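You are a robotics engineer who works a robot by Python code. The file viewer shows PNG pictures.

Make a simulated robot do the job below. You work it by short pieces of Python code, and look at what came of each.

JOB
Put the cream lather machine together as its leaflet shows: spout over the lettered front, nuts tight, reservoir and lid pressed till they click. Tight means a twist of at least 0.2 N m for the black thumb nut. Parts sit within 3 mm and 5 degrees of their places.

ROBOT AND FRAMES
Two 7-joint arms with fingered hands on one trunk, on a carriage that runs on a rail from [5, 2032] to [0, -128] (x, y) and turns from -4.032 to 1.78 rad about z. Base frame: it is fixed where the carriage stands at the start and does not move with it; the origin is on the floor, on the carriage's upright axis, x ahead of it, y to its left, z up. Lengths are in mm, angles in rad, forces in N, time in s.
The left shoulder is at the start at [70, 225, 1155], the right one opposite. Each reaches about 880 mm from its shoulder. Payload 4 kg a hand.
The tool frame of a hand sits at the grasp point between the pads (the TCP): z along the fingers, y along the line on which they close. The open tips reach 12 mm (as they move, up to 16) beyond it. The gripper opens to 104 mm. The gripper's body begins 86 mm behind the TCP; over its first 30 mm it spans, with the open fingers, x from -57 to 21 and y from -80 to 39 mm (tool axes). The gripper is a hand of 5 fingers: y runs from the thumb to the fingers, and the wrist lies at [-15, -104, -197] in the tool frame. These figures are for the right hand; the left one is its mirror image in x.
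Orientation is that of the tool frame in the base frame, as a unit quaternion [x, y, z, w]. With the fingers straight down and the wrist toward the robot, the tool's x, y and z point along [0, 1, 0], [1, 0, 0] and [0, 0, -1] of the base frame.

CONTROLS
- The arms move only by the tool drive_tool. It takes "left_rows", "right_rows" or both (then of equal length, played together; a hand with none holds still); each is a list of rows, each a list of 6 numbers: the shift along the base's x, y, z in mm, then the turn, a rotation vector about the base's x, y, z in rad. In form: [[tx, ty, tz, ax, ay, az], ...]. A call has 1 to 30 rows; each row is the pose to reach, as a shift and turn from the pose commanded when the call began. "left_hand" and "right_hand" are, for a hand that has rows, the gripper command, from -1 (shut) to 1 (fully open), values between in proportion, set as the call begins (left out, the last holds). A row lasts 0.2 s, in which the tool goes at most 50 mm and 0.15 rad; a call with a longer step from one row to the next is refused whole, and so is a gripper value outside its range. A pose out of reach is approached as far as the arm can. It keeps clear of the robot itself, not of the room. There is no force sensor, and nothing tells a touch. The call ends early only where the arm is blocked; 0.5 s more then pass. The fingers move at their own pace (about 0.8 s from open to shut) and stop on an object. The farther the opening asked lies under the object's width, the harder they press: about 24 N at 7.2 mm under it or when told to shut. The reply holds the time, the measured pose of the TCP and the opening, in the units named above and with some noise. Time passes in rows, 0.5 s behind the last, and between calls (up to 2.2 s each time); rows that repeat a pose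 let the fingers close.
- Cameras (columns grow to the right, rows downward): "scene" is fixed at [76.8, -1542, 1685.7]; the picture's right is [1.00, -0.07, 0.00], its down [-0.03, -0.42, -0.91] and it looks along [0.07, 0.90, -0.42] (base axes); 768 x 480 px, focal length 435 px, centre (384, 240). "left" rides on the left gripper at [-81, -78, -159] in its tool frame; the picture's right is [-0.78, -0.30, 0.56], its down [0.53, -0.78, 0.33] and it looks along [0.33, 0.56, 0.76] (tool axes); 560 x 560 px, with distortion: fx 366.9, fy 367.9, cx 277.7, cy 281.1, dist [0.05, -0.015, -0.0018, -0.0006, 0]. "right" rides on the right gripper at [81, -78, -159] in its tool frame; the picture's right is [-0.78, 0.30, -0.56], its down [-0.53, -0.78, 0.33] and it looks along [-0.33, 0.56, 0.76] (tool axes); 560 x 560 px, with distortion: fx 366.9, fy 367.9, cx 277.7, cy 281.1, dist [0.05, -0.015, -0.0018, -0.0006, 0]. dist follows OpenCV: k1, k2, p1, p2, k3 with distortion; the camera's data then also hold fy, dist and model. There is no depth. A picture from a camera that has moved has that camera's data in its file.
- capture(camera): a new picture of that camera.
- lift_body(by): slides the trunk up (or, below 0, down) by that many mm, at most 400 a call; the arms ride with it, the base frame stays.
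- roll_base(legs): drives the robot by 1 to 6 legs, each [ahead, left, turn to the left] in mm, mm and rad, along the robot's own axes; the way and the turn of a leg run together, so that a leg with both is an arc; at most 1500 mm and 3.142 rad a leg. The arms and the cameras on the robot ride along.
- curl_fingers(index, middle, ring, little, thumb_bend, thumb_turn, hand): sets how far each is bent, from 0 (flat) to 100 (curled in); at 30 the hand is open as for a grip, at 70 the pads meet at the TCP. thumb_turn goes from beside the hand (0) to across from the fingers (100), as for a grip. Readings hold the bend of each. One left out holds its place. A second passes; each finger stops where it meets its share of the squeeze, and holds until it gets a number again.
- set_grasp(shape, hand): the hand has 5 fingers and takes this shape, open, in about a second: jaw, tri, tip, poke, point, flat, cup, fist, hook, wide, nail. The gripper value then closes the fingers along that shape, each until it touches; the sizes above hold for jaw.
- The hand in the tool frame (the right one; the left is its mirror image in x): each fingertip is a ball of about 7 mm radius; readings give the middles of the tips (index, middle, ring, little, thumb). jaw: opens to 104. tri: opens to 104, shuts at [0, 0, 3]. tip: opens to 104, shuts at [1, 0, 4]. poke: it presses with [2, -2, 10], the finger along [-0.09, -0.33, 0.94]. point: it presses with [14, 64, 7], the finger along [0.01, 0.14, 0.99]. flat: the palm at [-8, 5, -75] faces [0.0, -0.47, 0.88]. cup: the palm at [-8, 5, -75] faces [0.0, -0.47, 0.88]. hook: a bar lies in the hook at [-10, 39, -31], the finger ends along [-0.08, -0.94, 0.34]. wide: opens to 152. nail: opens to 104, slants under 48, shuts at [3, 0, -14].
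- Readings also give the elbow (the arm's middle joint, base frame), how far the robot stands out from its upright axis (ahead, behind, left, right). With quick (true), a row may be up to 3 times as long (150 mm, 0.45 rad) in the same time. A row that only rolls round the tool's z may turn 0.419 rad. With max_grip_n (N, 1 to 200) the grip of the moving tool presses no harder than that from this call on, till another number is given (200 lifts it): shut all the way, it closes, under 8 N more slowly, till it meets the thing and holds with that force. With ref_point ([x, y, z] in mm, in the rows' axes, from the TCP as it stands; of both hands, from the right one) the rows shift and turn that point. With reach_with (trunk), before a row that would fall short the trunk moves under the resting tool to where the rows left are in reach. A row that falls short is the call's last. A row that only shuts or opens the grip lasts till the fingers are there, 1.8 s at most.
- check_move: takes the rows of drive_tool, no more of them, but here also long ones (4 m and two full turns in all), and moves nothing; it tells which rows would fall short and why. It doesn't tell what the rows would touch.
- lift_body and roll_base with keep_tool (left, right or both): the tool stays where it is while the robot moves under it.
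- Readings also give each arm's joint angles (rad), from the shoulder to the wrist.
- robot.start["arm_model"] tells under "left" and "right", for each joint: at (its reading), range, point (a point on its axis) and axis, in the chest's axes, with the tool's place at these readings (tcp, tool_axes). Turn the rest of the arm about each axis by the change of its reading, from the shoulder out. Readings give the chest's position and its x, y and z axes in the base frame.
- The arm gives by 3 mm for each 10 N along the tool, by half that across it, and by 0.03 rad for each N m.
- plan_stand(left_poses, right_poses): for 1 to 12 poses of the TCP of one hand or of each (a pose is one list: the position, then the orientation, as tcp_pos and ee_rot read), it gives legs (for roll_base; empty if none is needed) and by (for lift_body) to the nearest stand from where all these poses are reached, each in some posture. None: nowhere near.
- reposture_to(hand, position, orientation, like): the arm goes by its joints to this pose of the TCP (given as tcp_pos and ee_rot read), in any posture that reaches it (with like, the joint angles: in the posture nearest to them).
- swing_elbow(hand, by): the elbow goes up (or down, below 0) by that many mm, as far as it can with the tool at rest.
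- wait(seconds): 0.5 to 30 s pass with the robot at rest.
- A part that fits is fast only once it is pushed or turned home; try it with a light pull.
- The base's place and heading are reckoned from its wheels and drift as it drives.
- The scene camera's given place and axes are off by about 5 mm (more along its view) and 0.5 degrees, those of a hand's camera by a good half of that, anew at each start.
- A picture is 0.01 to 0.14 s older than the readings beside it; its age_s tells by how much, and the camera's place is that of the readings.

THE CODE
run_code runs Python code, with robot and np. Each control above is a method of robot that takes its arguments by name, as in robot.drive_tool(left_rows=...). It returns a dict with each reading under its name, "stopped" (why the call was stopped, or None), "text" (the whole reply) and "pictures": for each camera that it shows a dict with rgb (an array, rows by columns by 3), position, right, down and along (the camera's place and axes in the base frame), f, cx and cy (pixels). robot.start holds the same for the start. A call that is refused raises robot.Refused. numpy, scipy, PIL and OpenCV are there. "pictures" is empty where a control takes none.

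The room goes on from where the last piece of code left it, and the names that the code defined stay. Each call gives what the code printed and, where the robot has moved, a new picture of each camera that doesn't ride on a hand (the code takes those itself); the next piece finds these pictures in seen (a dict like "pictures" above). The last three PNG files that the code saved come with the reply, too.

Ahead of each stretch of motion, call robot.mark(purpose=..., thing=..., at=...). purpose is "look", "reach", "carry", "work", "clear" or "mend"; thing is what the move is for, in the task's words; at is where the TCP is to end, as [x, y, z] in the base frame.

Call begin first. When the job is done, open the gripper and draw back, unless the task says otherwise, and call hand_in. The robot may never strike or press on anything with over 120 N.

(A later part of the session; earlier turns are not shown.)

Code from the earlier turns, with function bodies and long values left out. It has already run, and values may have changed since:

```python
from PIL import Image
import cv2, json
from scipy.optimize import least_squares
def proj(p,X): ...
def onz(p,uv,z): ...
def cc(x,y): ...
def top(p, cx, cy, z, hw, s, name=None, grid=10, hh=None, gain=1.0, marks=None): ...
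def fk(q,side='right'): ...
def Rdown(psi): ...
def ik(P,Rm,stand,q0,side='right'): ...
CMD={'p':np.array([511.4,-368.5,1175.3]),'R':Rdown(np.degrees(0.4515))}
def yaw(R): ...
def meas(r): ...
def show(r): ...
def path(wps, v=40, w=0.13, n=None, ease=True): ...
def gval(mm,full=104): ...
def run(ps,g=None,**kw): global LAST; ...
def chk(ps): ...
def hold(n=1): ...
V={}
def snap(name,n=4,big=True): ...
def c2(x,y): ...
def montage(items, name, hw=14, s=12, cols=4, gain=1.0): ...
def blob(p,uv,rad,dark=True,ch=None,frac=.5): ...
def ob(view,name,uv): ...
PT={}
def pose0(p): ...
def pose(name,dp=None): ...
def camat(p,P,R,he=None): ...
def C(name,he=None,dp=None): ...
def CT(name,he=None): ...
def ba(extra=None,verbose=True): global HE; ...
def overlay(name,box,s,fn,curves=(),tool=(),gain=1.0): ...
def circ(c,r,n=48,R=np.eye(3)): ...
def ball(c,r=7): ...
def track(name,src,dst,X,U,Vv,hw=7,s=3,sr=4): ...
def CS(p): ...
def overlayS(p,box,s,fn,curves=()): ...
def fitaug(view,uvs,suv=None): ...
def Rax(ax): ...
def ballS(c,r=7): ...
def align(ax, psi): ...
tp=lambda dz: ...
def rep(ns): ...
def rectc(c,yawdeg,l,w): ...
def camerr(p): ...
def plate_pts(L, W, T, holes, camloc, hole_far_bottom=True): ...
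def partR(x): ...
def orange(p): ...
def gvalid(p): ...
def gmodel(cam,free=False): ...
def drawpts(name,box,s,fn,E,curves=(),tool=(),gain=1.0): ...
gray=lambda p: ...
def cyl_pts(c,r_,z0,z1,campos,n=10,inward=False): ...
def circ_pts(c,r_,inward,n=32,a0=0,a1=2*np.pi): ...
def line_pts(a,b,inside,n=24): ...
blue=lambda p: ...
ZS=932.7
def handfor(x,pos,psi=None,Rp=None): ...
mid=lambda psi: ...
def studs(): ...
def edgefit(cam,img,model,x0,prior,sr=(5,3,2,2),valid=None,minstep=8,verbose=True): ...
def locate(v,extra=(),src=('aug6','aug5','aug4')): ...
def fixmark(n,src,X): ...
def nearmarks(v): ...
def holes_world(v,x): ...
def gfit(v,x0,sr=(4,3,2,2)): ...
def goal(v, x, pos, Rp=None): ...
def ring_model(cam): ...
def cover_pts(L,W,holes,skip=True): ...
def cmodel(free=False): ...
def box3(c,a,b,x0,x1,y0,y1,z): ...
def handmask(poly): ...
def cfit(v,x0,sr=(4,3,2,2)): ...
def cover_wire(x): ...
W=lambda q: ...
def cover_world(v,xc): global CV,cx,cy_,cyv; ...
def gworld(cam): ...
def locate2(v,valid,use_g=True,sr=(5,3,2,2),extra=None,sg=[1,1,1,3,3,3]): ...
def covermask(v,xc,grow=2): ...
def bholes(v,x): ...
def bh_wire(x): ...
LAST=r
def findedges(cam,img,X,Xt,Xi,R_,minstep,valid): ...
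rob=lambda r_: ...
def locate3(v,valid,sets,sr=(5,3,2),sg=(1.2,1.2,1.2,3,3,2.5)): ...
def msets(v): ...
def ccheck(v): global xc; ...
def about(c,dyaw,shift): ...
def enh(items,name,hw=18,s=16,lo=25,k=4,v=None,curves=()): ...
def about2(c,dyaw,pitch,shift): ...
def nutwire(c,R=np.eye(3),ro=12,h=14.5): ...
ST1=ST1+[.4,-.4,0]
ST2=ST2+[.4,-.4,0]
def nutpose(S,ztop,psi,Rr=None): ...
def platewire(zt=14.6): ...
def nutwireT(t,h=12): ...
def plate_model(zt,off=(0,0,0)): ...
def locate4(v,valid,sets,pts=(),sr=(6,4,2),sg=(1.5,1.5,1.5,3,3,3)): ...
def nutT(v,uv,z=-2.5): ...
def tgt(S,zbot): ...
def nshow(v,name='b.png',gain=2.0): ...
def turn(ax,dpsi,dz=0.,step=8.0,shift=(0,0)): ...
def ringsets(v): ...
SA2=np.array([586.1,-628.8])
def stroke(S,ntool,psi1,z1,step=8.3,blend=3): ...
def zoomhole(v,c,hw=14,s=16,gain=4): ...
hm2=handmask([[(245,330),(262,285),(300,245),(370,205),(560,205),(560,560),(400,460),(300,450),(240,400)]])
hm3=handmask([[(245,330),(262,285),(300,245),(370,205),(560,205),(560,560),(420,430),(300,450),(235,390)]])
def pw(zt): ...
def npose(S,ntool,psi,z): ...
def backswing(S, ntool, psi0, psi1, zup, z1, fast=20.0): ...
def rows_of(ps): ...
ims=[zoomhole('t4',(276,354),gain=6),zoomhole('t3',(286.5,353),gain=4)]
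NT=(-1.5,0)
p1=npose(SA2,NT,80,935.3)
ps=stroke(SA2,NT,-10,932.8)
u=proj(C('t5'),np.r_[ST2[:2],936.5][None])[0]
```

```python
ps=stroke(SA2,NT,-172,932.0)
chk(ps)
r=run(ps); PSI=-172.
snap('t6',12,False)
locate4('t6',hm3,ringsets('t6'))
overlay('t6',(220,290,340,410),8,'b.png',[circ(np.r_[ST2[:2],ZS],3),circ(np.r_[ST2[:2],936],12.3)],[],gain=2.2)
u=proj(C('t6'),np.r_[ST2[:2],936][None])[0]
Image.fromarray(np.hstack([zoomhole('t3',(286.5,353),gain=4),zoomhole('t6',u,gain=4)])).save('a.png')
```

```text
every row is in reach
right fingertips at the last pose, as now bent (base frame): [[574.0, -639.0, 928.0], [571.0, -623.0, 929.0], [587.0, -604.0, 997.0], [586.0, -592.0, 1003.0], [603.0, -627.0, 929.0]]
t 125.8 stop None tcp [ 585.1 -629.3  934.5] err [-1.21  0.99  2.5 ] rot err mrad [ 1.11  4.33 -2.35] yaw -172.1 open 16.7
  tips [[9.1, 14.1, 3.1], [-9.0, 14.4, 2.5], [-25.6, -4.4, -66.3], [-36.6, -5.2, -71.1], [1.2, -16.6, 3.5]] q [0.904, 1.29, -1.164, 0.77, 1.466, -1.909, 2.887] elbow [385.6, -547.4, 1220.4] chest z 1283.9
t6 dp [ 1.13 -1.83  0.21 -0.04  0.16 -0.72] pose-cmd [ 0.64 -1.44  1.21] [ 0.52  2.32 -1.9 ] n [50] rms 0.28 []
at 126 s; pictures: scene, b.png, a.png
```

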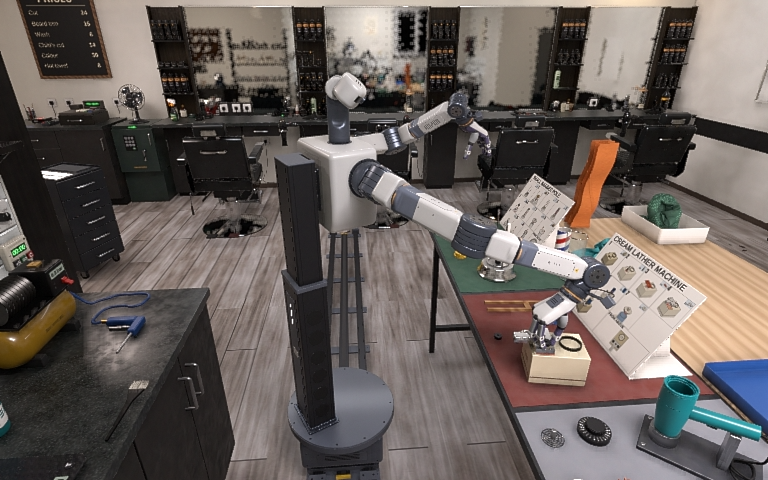

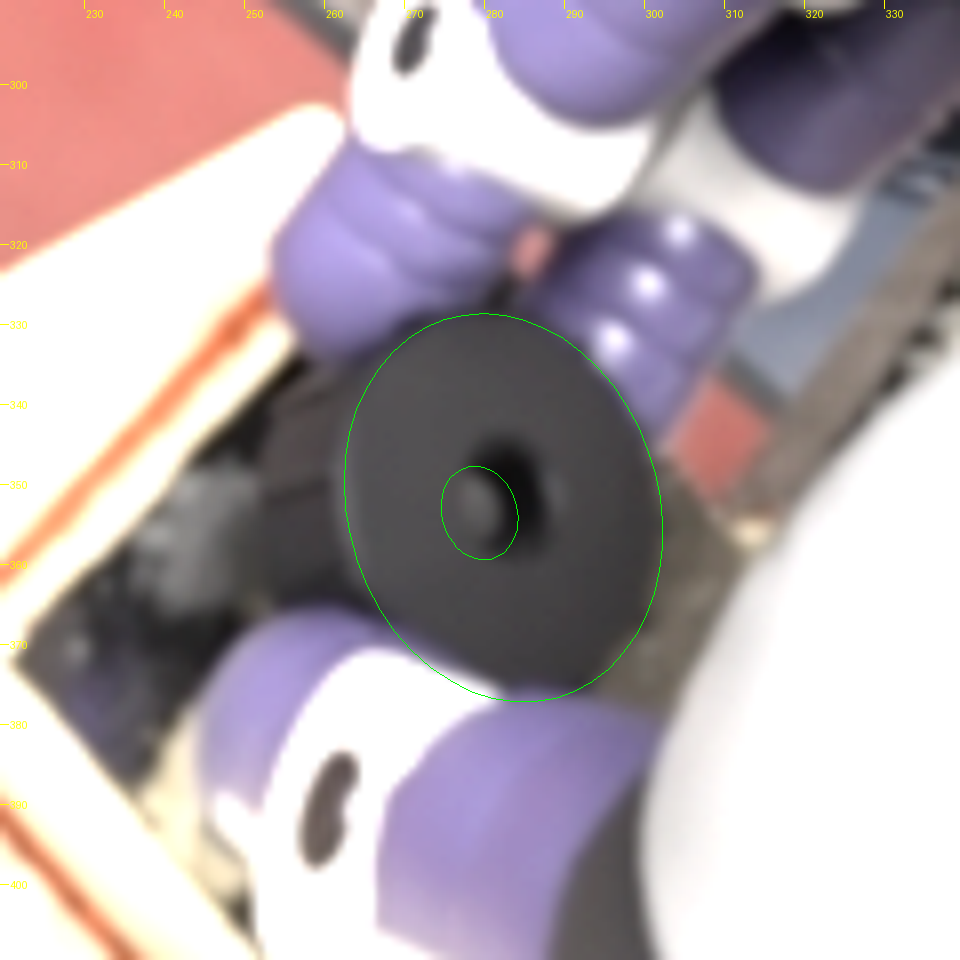

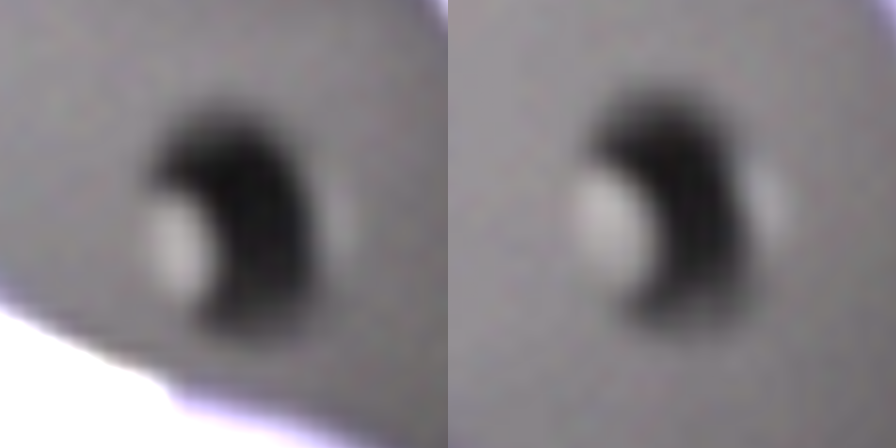

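```python
p0=CMD['p'].copy()
robot.mark(purpose="work",thing="light pull on the first thumb nut to see that the thread holds",at=[float(x) for x in p0+[0,0,4.5]])
r=run([(p0+[0,0,2.5],CMD['R']),(p0+[0,0,4.5],CMD['R'])])
snap('t7',12,False)
locate4('t7',hm3,ringsets('t7'))
overlay('t7',(220,290,340,410),8,'b.png',[circ(np.r_[ST2[:2],ZS],3),circ(np.r_[ST2[:2],936],12.3)],[],gain=2.2)
u6=proj(C('t6'),np.r_[ST2[:2],936][None])[0];u=proj(C('t7'),np.r_[ST2[:2],936][None])[0]
Image.fromarray(np.hstack([zoomhole('t6',u6,gain=4),zoomhole('t7',u,gain=4)])).save('a.png')
```

```text
t 126.6 stop None tcp [ 585.5 -629.6  935.7] err [-0.81  0.69 -0.8 ] rot err mrad [2.43 5.84 0.47] yaw -172.0 open 16.7
  tips [[8.9, 14.0, 4.3], [-10.4, 14.9, 3.8], [-25.6, -4.4, -66.3], [-36.6, -5.2, -71.1], [1.2, -16.6, 3.5]] q [0.908, 1.292, -1.164, 0.773, 1.463, -1.915, 2.885] elbow [385.9, -546.3, 1223.3] chest z 1285.1
t7 dp [ 1.78 -2.03 -1.53 -0.33  0.55 -0.84] pose-cmd [ 1.46 -1.76 -1.85] [ 0.89  3.47 -0.61] n [51] rms 0.3 []
at 127 s; pictures: scene, b.png, a.png
```

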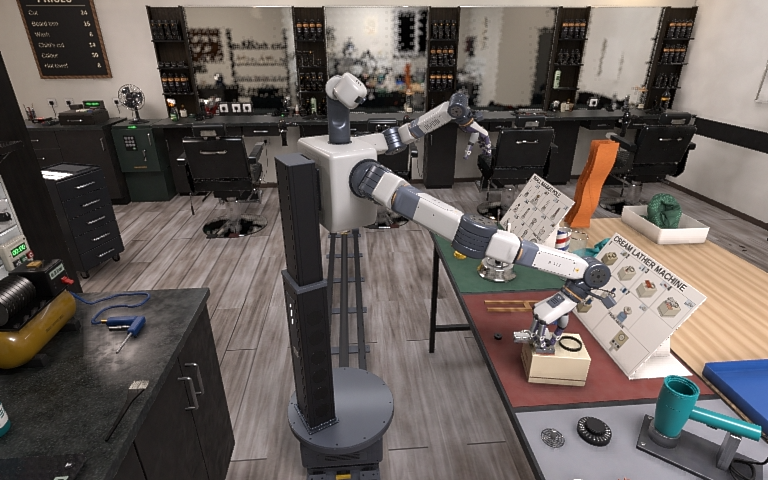

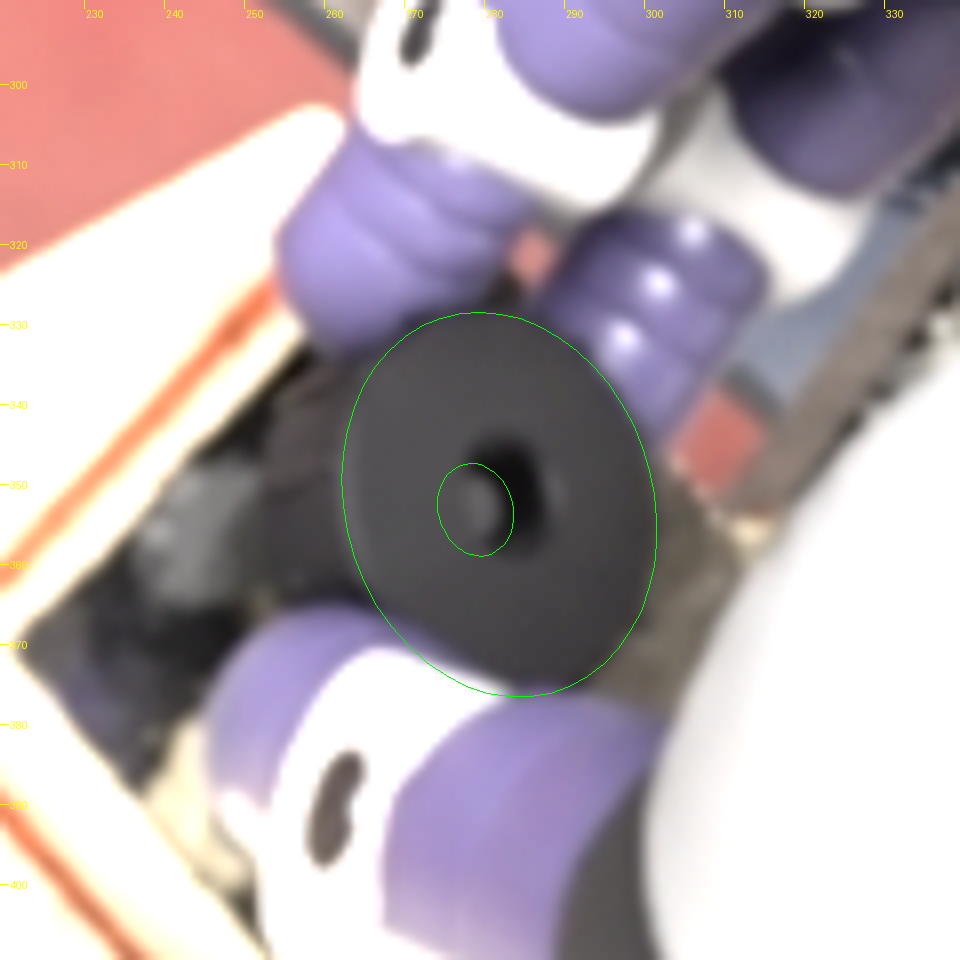

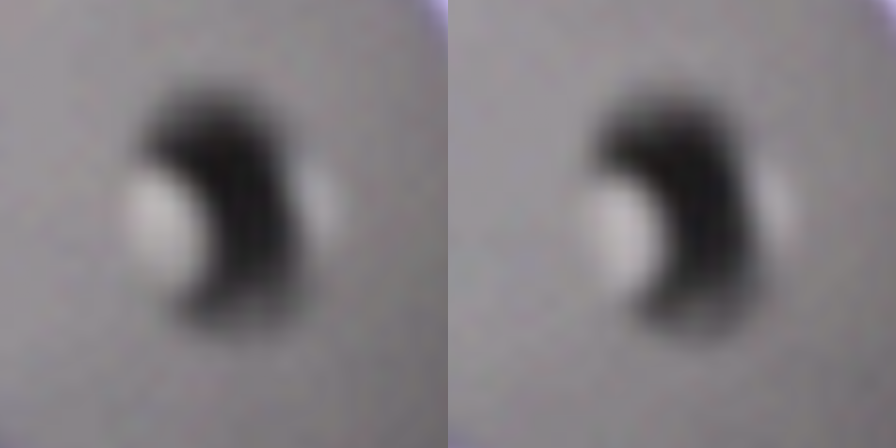

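```python
NT0=(0,0)
def regrip(S,psi1,z1,zup,N=14,op=27):
    global PSI
    ps=backswing(S,NT0,PSI,psi1,zup,z1)
    t=robot.check_move(right_rows=rows_of(ps))['text']; assert 'every row' in t,t
    robot.mark(purpose="reach",thing="black thumb nut, new hold for the next turn",at=[float(x) for x in ps[-1][0]])
    r=run(ps,g=gval(op)); PSI=psi1
    r=run(hold(2),g=-1,max_grip_n=N); return r
def roll(psi1,step=11.5):
    global PSI
    n=int(np.ceil(abs(psi1-PSI)/step)); st=np.ones(n+1); st[0]=st[-1]=.5
    ps=[(CMD['p'].copy(),Rdown(q)) for q in PSI+(psi1-PSI)*np.cumsum(st)/st.sum()]
    t=robot.check_move(right_rows=rows_of(ps))['text']; assert 'every row' in t,t
    robot.mark(purpose="work",thing="screw the black thumb nut down",at=[float(x) for x in ps[-1][0]])
    r=run(ps); PSI=psi1; return r
SA2=np.array([586.3,-629.0])
regrip(SA2,106,933.2,950)
r=roll(-10)
def look2(v):
    snap(v,12,False)
    locate4(v,hm2,ringsets(v),pts=[(np.r_[ST1[:2],ZS][None],blob(V[v],proj(C(v),np.r_[ST1[:2],ZS][None])[0],7,dark=False),.4)])
    overlay(v,(220,290,340,410),8,'b.png',[circ(np.r_[ST2[:2],ZS],3),circ(np.r_[ST2[:2],936],12.3)],[],gain=2.2)
look2('t8')
Image.fromarray(np.hstack([zoomhole(v,proj(C(v),np.r_[ST2[:2],936.5][None])[0],gain=g,s=12) for v,g in(('t2',3),('t5',3),('t8',3))])).save('a.png')
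```

```text
t 132.6 stop None tcp [ 585.7 -628.5  934.6] err [-0.6  0.5  1.4] rot err mrad [5.66 2.82 5.67] yaw 106.3 open 25.6
  tips [[9.4, 21.0, 4.2], [-8.9, 21.2, 4.3], [-24.6, -6.6, -56.5], [-36.1, -9.3, -62.2], [0.2, -22.8, 3.5]] q [0.593, 1.288, -0.66, 0.44, -1.175, 1.81, 0.784] elbow [367.6, -560.3, 1202.1] chest z 1285.0
t 134.2 stop None tcp [ 587.2 -627.9  933.6] err [0.9 1.1 0.4] rot err mrad [5.66 2.82 5.67] yaw 106.3 open 16.3
  tips [[8.8, 14.3, 3.8], [-9.3, 14.3, 4.4], [-25.3, -7.3, -63.0], [-35.1, -8.2, -67.6], [-0.9, -16.7, 2.3]] q [0.592, 1.288, -0.661, 0.44, -1.175, 1.808, 0.784] elbow [367.6, -560.3, 1202.1] chest z 1284.9
t 137.1 stop None tcp [ 585.3 -628.   933.2] err [-1.  1.  0.] rot err mrad [ 5.63 -0.49  0.38] yaw -10.0 open 14.8
  tips [[8.8, 14.3, 3.8], [-9.1, 12.6, 3.8], [-24.9, -4.2, -65.2], [-37.2, -4.9, -71.1], [-0.5, -17.2, 3.2]] q [0.426, 1.915, -1.372, 1.628, 0.841, -0.11, 1.297] elbow [270.1, -608.9, 1374.9] chest z 1283.2
t8 dp [-0.25  0.08 -0.98  1.5   1.18  1.12] pose-cmd [-0.65  0.48 -0.98] [4.32 0.93 1.31] n [78] rms 0.24 [[0.3, -0.1]]
at 137 s; pictures: scene, b.png, a.png
```

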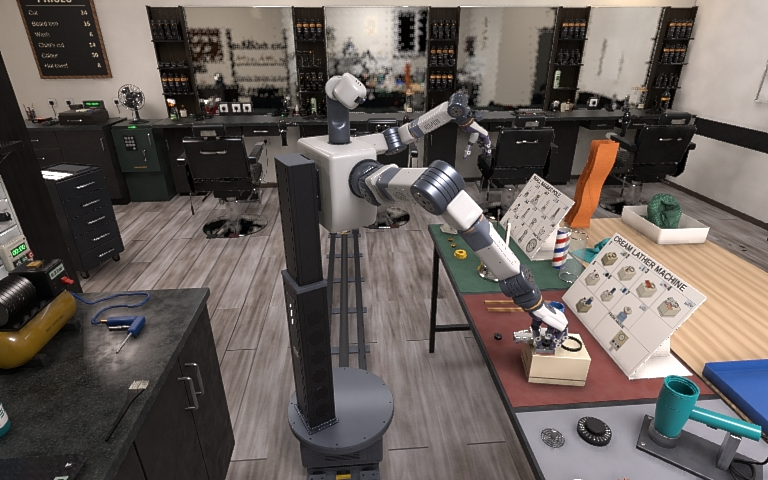

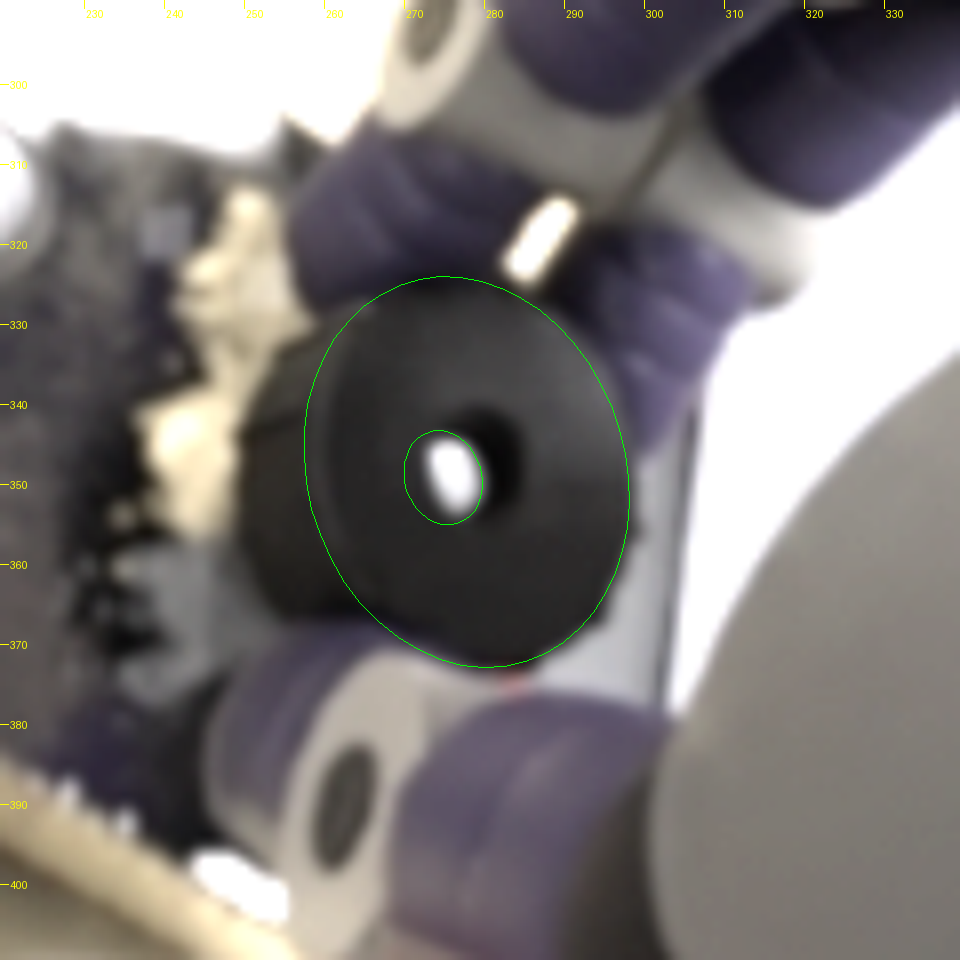

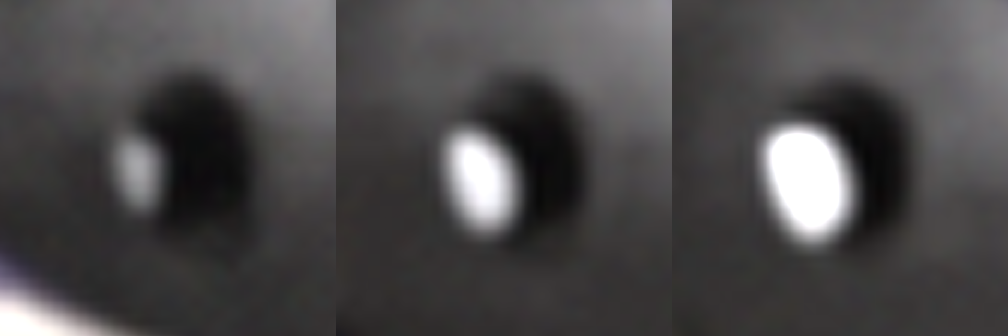

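```python
def defl(r=None):
    t=np.array((r or LAST)['right_fingertips']); return (t[0,0]+t[1,0])/2-t[4,0]
r=roll(-172); print('defl',defl())
if defl()<2.5:
    regrip(SA2,106,932.3,949)
    r=roll(-10); print('defl',defl())
    look2('t9')
    Image.fromarray(np.hstack([zoomhole(v,proj(C(v),np.r_[ST2[:2],936][None])[0],gain=g,s=12) for v,g in(('t5',2),('t8',2),('t9',2))])).save('a.png')
else: snap('t9',8,True)
```

```text
t 140.8 stop None tcp [ 585.4 -626.8  933.6] err [-0.9  2.2  0.4] rot err mrad [1.31 1.51 1.98] yaw -171.9 open 15.5
  tips [[8.8, 14.3, 3.8], [-8.6, 14.5, 2.4], [-24.9, -4.2, -65.2], [-37.2, -4.9, -71.1], [-1.0, -16.1, 3.0]] q [0.897, 1.29, -1.155, 0.78, 1.463, -1.908, 2.896] elbow [386.0, -550.3, 1222.6] chest z 1285.1
defl 1.1000000000000005
t 146.9 stop None tcp [ 585.2 -628.6  932.7] err [-1.1  0.4  0.4] rot err mrad [ 6.22 -1.15  5.67] yaw 106.3 open 25.8
  tips [[8.9, 19.8, 4.2], [-8.7, 20.2, 4.0], [-24.8, -8.0, -54.6], [-35.7, -8.2, -62.0], [-0.1, -21.5, 3.0]] q [0.579, 1.29, -0.656, 0.443, -1.164, 1.803, 0.778] elbow [367.0, -559.5, 1206.6] chest z 1285.6
t 148.0 stop None tcp [ 586.2 -628.6  932.7] err [-0.1  0.4  0.4] rot err mrad [ 6.22 -1.15  3.69] yaw 106.2 open 15.5
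  tips [[9.5, 15.4, 4.3], [-8.8, 15.4, 3.5], [-24.9, -7.6, -58.5], [-36.2, -8.1, -64.9], [0.2, -15.3, 3.0]] q [0.581, 1.29, -0.656, 0.443, -1.166, 1.803, 0.78] elbow [367.1, -557.9, 1205.6] chest z 1285.5
t 151.0 stop None tcp [ 585.7 -628.8  932.8] err [-0.6  0.2  0.5] rot err mrad [0.   0.   0.38] yaw -10.0 open 14.1
  tips [[8.6, 14.3, 4.0], [-8.8, 14.1, 3.6], [-25.0, -5.6, -64.9], [-37.7, -6.1, -70.0], [0.1, -17.5, 2.2]] q [0.421, 1.911, -1.37, 1.627, 0.813, -0.112, 1.325] elbow [271.3, -605.1, 1370.9] chest z 1285.2
defl -0.20000000000000054
t9 dp [-0.04  0.38 -1.24  1.3   1.35  0.87] pose-cmd [-0.28  0.46 -1.04] [1.3  1.35 1.06] n [82] rms 0.25 [[0.3, -0.1]]
at 151 s; pictures: scene, b.png, a.png
```

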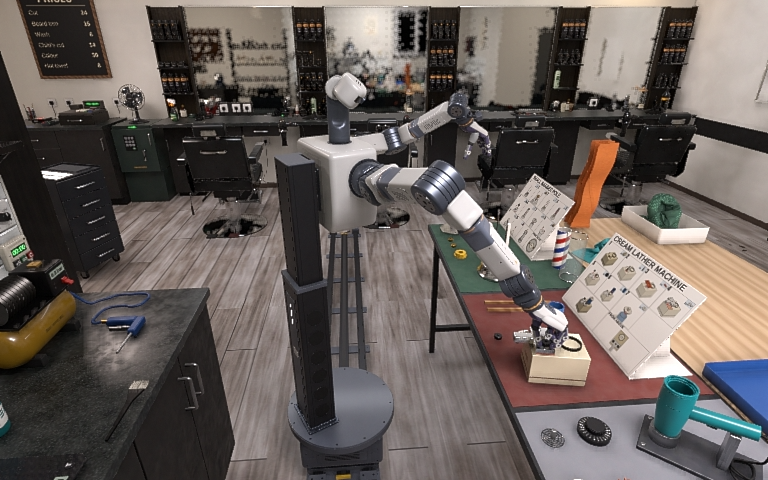

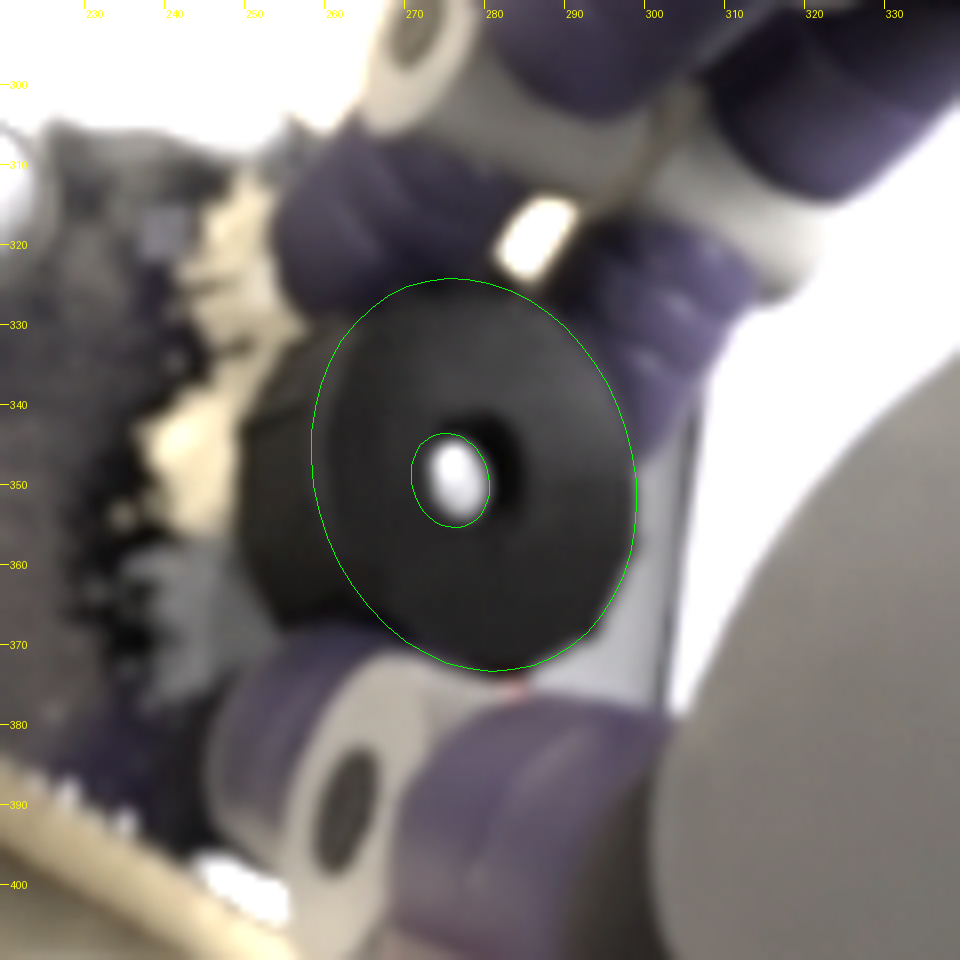

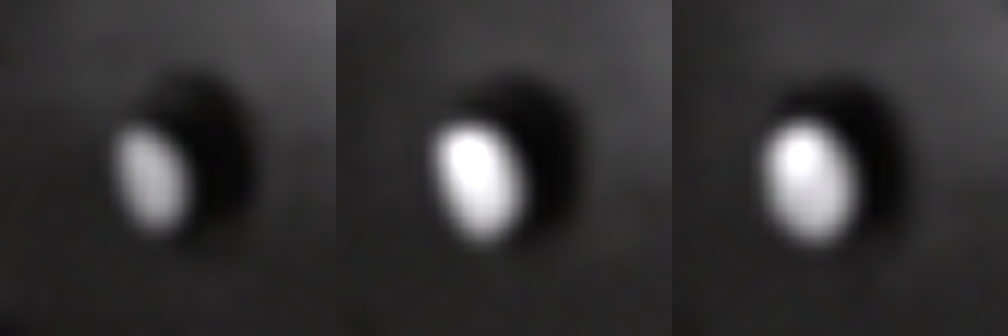

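```python
r=roll(-172); print('defl',defl())
if defl()<2.5:
    regrip(SA2,106,931.7,948)
    r=roll(-10); print('defl',defl())
    look2('t10')
    Image.fromarray(np.hstack([zoomhole(v,proj(C(v),np.r_[ST2[:2],935.5][None])[0],gain=g,s=12) for v,g in(('t8',1.6),('t9',1.6),('t10',1.6))])).save('a.png')
else: snap('t10',8,True)
```

```text
t 154.7 stop None tcp [ 587.5 -625.6  930.6] err [ 1.2  3.4 -1.7] rot err mrad [ 4.33 -1.12  1.98] yaw -171.9 open 13.5
  tips [[9.0, 15.7, 4.6], [-8.8, 14.1, 3.6], [-25.8, -5.4, -65.3], [-37.7, -6.1, -70.0], [1.5, -16.6, 4.2]] q [0.846, 1.281, -1.07, 0.782, 1.426, -1.923, 2.894] elbow [383.1, -547.2, 1216.6] chest z 1285.2
defl -1.4000000000000004
t 160.8 stop None tcp [ 586.6 -628.1  930.8] err [ 0.3  0.9 -0.9] rot err mrad [ 4.24 -1.42  3.69] yaw 106.2 open 25.7
  tips [[9.2, 21.4, 3.9], [-8.0, 20.1, 3.7], [-25.3, -6.6, -54.0], [-35.9, -7.9, -62.7], [0.0, -21.5, 3.2]] q [0.525, 1.257, -0.447, 0.436, -1.323, 1.834, 0.789] elbow [365.8, -556.2, 1199.2] chest z 1287.0
t 162.0 stop None tcp [ 586.8 -628.2  930.8] err [ 0.5  0.8 -0.9] rot err mrad [ 4.24 -1.42  1.71] yaw 106.1 open 15.3
  tips [[8.4, 15.5, 4.1], [-9.2, 14.4, 4.4], [-25.6, -6.9, -57.5], [-36.4, -7.9, -64.3], [-0.7, -16.3, 2.6]] q [0.525, 1.257, -0.447, 0.436, -1.323, 1.834, 0.791] elbow [365.8, -556.2, 1199.2] chest z 1287.0
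t 164.9 stop None tcp [ 584.7 -630.2  932.7] err [-1.6 -1.2  1. ] rot err mrad [ 1.53  1.29 -5.25] yaw -10.3 open 13.5
  tips [[8.6, 15.8, 3.9], [-7.8, 13.1, 2.3], [-25.0, -4.2, -64.9], [-37.1, -6.2, -70.2], [-2.3, -14.9, 3.0]] q [0.531, 1.904, -1.438, 1.623, 0.976, -0.145, 1.129] elbow [264.8, -612.2, 1367.4] chest z 1286.0
defl 2.6999999999999997
t10 dp [-0.81 -1.51 -1.11  1.41  1.99 -0.35] pose-cmd [-1.45 -1.99 -0.71] [ 2.18  2.63 -2.98] n [79] rms 0.23 [[0.4, -0.3]]
at 165 s; pictures: scene, b.png, a.png
```

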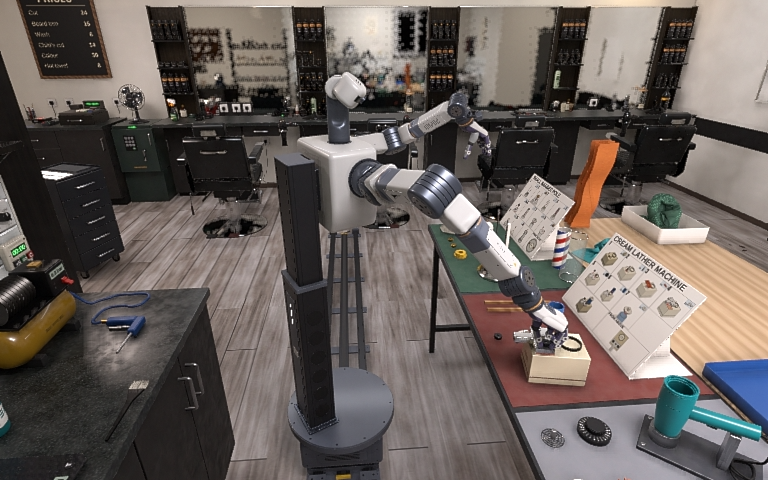

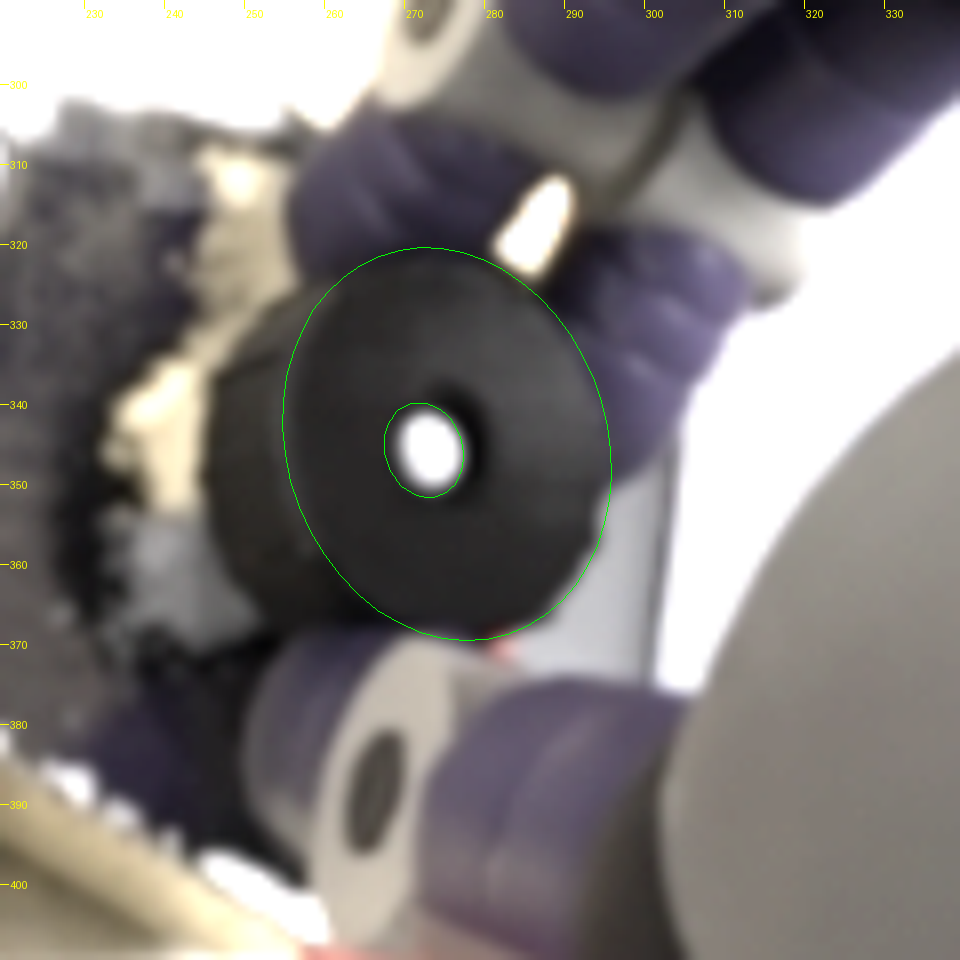

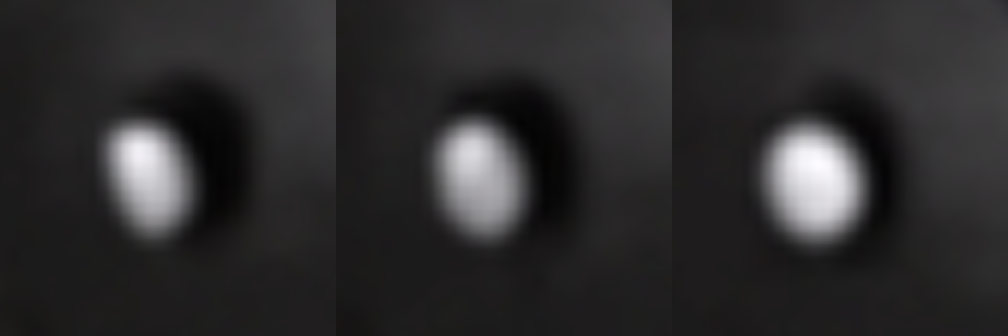

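```python
def shift_between(a,b,c,hw=22):
    A=gray(V[a]).astype(np.float32);B=gray(V[b]).astype(np.float32); x,y=c
    T=A[y-hw:y+hw,x-hw:x+hw]; W=np.array([[1,0,x-hw],[0,1,y-hw]],np.float32)
    res=cv2.matchTemplate(B[max(0,y-hw-12):y+hw+12,max(0,x-hw-12):x+hw+12],T,cv2.TM_CCOEFF_NORMED); j=np.unravel_index(res.argmax(),res.shape)
    W[0,2]=max(0,x-hw-12)+j[1]; W[1,2]=max(0,y-hw-12)+j[0]
    _,W=cv2.findTransformECC(T,B,W,cv2.MOTION_TRANSLATION,(3,60,1e-5),None,3)
    return np.array([W[0,2]-(x-hw),W[1,2]-(y-hw)],float)
feat={'wood':((60,125),807+8),'leaf':((195,62),840),'leafcorner':((265,160),812),'ring':((235,205),906),'ringB':((268,262),906),'stud':((152,280),925),'spout':((130,470),925),'grille':((366,495),810)}
for a,b in(('t2','t5'),('t5','t8'),('t8','t9'),('t9','t10')):
    print(a,b)
    for k,(c,z) in feat.items():
        try:
            s=shift_between(a,b,c); ca=C(a,dp=np.zeros(6)); cb=C(b,dp=np.zeros(6))
            print('   ',k,s.round(1),(onz(cb,np.array(c)+s,z)-onz(ca,np.array(c,float),z))[:2].round(1))
        except Exception as e: print('   ',k,'fail')
Image.fromarray(V['t10']['rgb']).resize((1120,1120),Image.BICUBIC).save('a.png')
```

```text
t2 t5
    wood [-4. -2.] [-1.4  0.5]
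    leaf [-2.7 -2.9] [-1.4  0.9]
    leafcorner [-1.6 -2.1] [-0.9  0.8]
    ring [-2.  -2.3] [-0.6  0.4]
    ringB [-1.1 -1.2] [-0.8 -0. ]
    stud [-2.9 -1.1] [-0.8  0.1]
    spout [-2.4  1.4] [-0.8 -0.3]
    grille [ 0.5 -1.1] [-0.2 -0.6]
t5 t8
    wood [-1.5 -4.2] [1.9 0.8]
    leaf [-0.5 -3.9] [3.  0.4]
    leafcorner [ 0.1 -3. ] [ 2.6 -0.3]
    ring [-2.1 -4.5] [1.5 0.5]
    ringB [-0.9 -3.6] [ 1.3 -0.4]
    stud [-4.  -5.1] [0.9 0.6]
    spout [-4.6 -4.2] [0.4 0.2]
    grille [-0.3 -1.4] [ 0.5 -0.4]
t8 t9
    wood [-0.2 -1.2] [ 0.1 -0.4]
    leaf [ 0.2 -1.2] [ 0.4 -0.3]
    leafcorner [ 0.3 -0.7] [ 0.5 -0.6]
    ring [ 0.6 -0.5] [ 0.1 -0.4]
    ringB [ 0.2 -0.4] [-0.  -0.2]
    stud [ 0.4 -0.2] [-0.1 -0.3]
    spout [0.2 0.7] [-0.1 -0.3]
    grille [-0.   0.2] [-0.1 -0.5]
t9 t10
    wood [-3.9 -3.3] [0.7 2.2]
    leaf [-3.  -3.7] [1.  2.4]
    leafcorner [-2.1 -3.2] [1.4 2.4]
    ring [-3.4 -3.5] [0.5 2.2]
    ringB [-2.4 -3. ] [0.6 1.6]
    stud [-4.7 -3.7] [0.5 2. ]
    spout [-5.  -3.6] [0.6 1.9]
    grille [-1.5 -3.4] [1.4 2.2]
at 165 s; pictures: a.png
```

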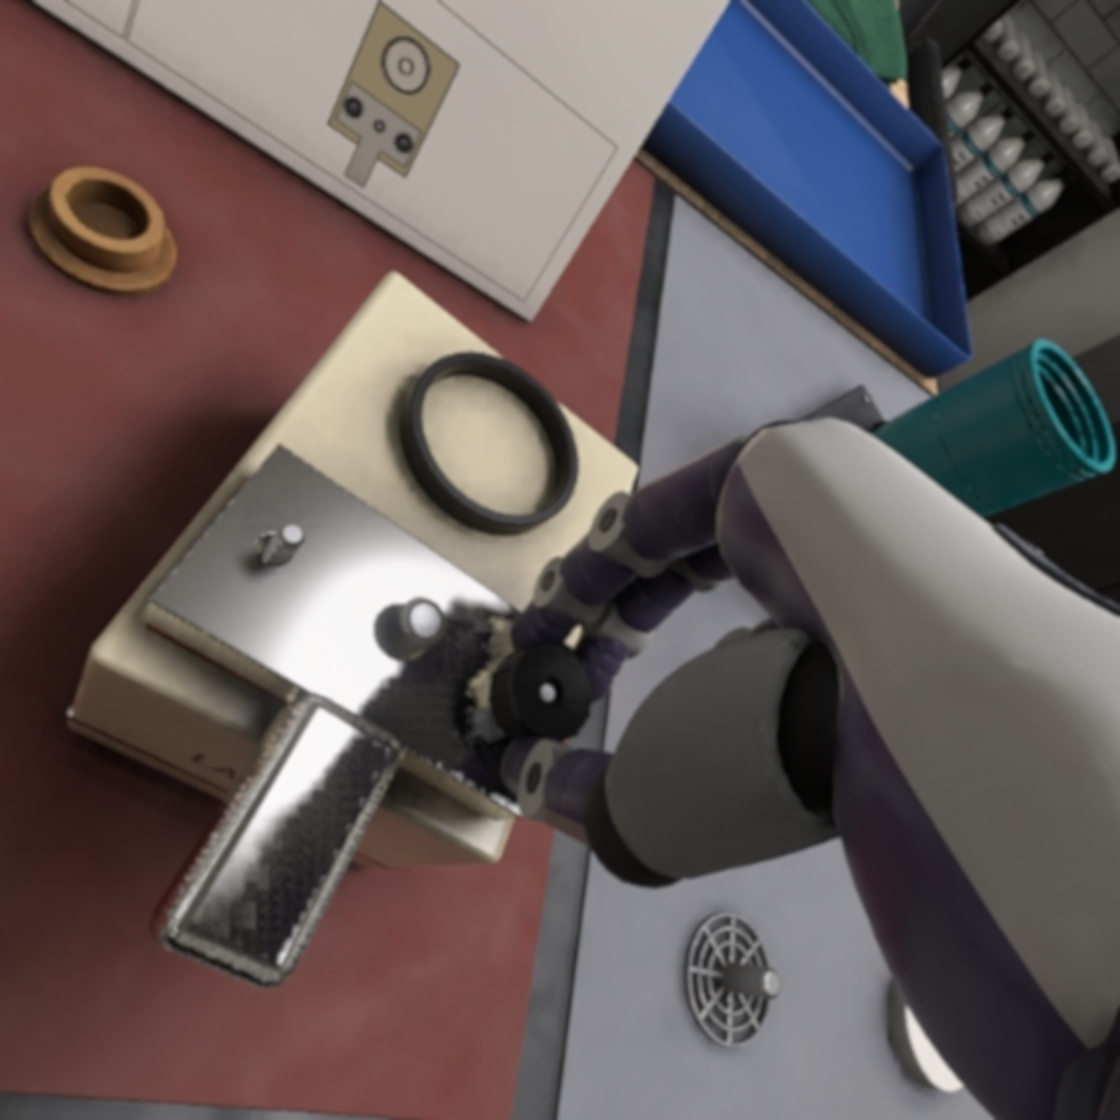

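```python
r=roll(-172); print('defl',defl())
def look3(v,z=934):
    snap(v,12,False)
    locate4(v,hm3,ringsets(v))
    overlay(v,(220,290,340,410),8,'b.png',[circ(np.r_[ST2[:2],ZS],3),circ(np.r_[ST2[:2],z],12.3)],[],gain=2.2)
look3('t11')
Image.fromarray(np.hstack([zoomhole(v,proj(C(v),np.r_[ST2[:2],935][None])[0],gain=g,s=12) for v,g in(('t3',3),('t6',3),('t11',3))])).save('a.png')
```

```text
t 168.4 stop None tcp [ 586.3 -623.5  931.5] err [ 0.   5.5 -0.2] rot err mrad [8.47 0.59 7.62] yaw -171.6 open 14.0
  tips [[8.2, 17.0, 4.1], [-10.1, 11.5, 2.9], [-25.0, -4.2, -64.9], [-37.1, -6.2, -70.2], [-0.2, -14.1, 3.2]] q [1.026, 1.306, -1.365, 0.796, 1.559, -1.876, 2.899] elbow [388.7, -545.7, 1230.0] chest z 1281.8
defl -0.7500000000000002
t11 dp [1.32 0.99 0.16 0.26 0.21 0.24] pose-cmd [1.32 3.19 0.08] [4.49 0.5  4.05] n [54] rms 0.31 []
at 168 s; pictures: scene, b.png, a.png
```

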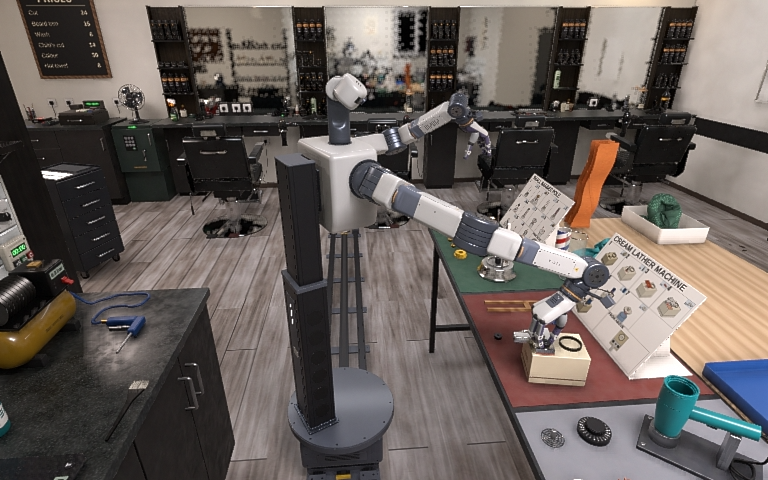

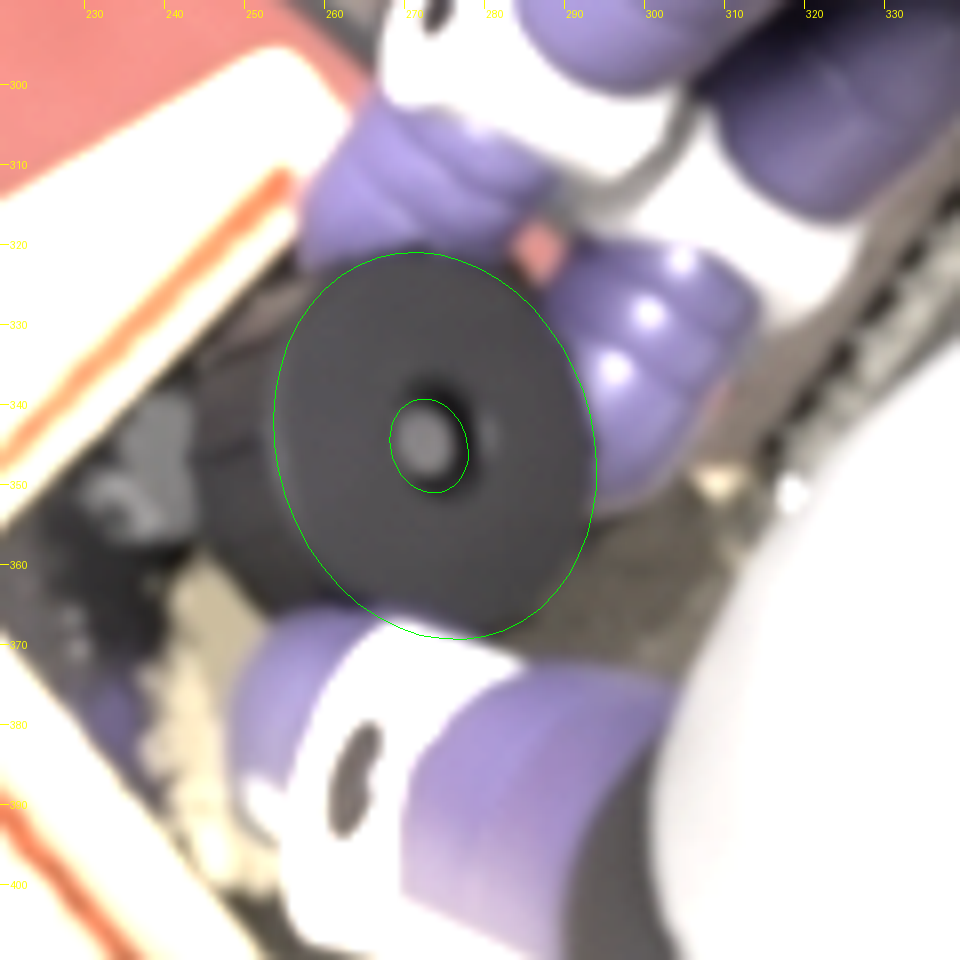

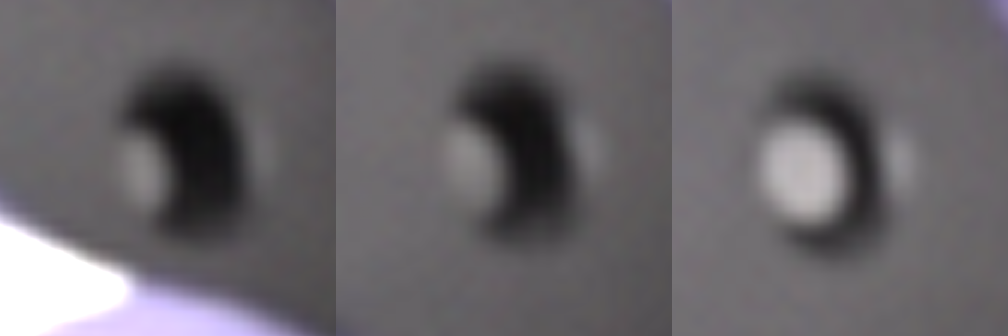

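```python
def relpose(a,b,pts):
    # small motion of the camera between two views, from static patches with known depth planes
    ca=C(a,dp=np.zeros(6)); X=[];U=[]
    for c,z in pts:
        try: s=shift_between(a,b,c,hw=18)
        except Exception: continue
        X.append(onz(ca,np.array(c,float),z)); U.append(np.array(c)+s)
    X=np.array(X);U=np.array(U)
    S=least_squares(lambda d:np.r_[((proj(C(a,dp=d),X)-U)/.1).ravel(),d/np.array([5,5,5,10,10,10])],np.zeros(6),loss='soft_l1')
    sd=np.sqrt(np.diag(np.linalg.inv(S.jac.T@S.jac)))
    print('move',S.x.round(2),'sd',sd.round(2),'n',len(X),'rms',round(.1*np.sqrt(np.mean(S.fun[:-6]**2)),3)); return S.x
robot.mark(purpose="reach",thing="black thumb nut, let go for a new hold",at=[float(x) for x in CMD['p']])
r=run([(CMD['p']+[0,0,0],CMD['R'])],g=gval(27))
snap('t12',12,True)
overlay('t12',(220,290,340,410),8,'b.png',[],[],gain=2.2)
```

```text
t 169.7 stop None tcp [ 586.2 -628.4  933. ] err [-0.1  0.6  1.3] rot err mrad [-0.2   2.82  3.29] yaw -171.8 open 26.7
  tips [[8.4, 18.9, 3.7], [-7.9, 21.5, 3.7], [-24.7, -6.6, -56.0], [-36.3, -8.1, -64.2], [0.5, -22.1, 2.9]] q [1.025, 1.304, -1.365, 0.782, 1.55, -1.874, 2.892] elbow [386.0, -548.1, 1230.4] chest z 1281.8
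at 170 s; pictures: scene, a.png, b.png
```

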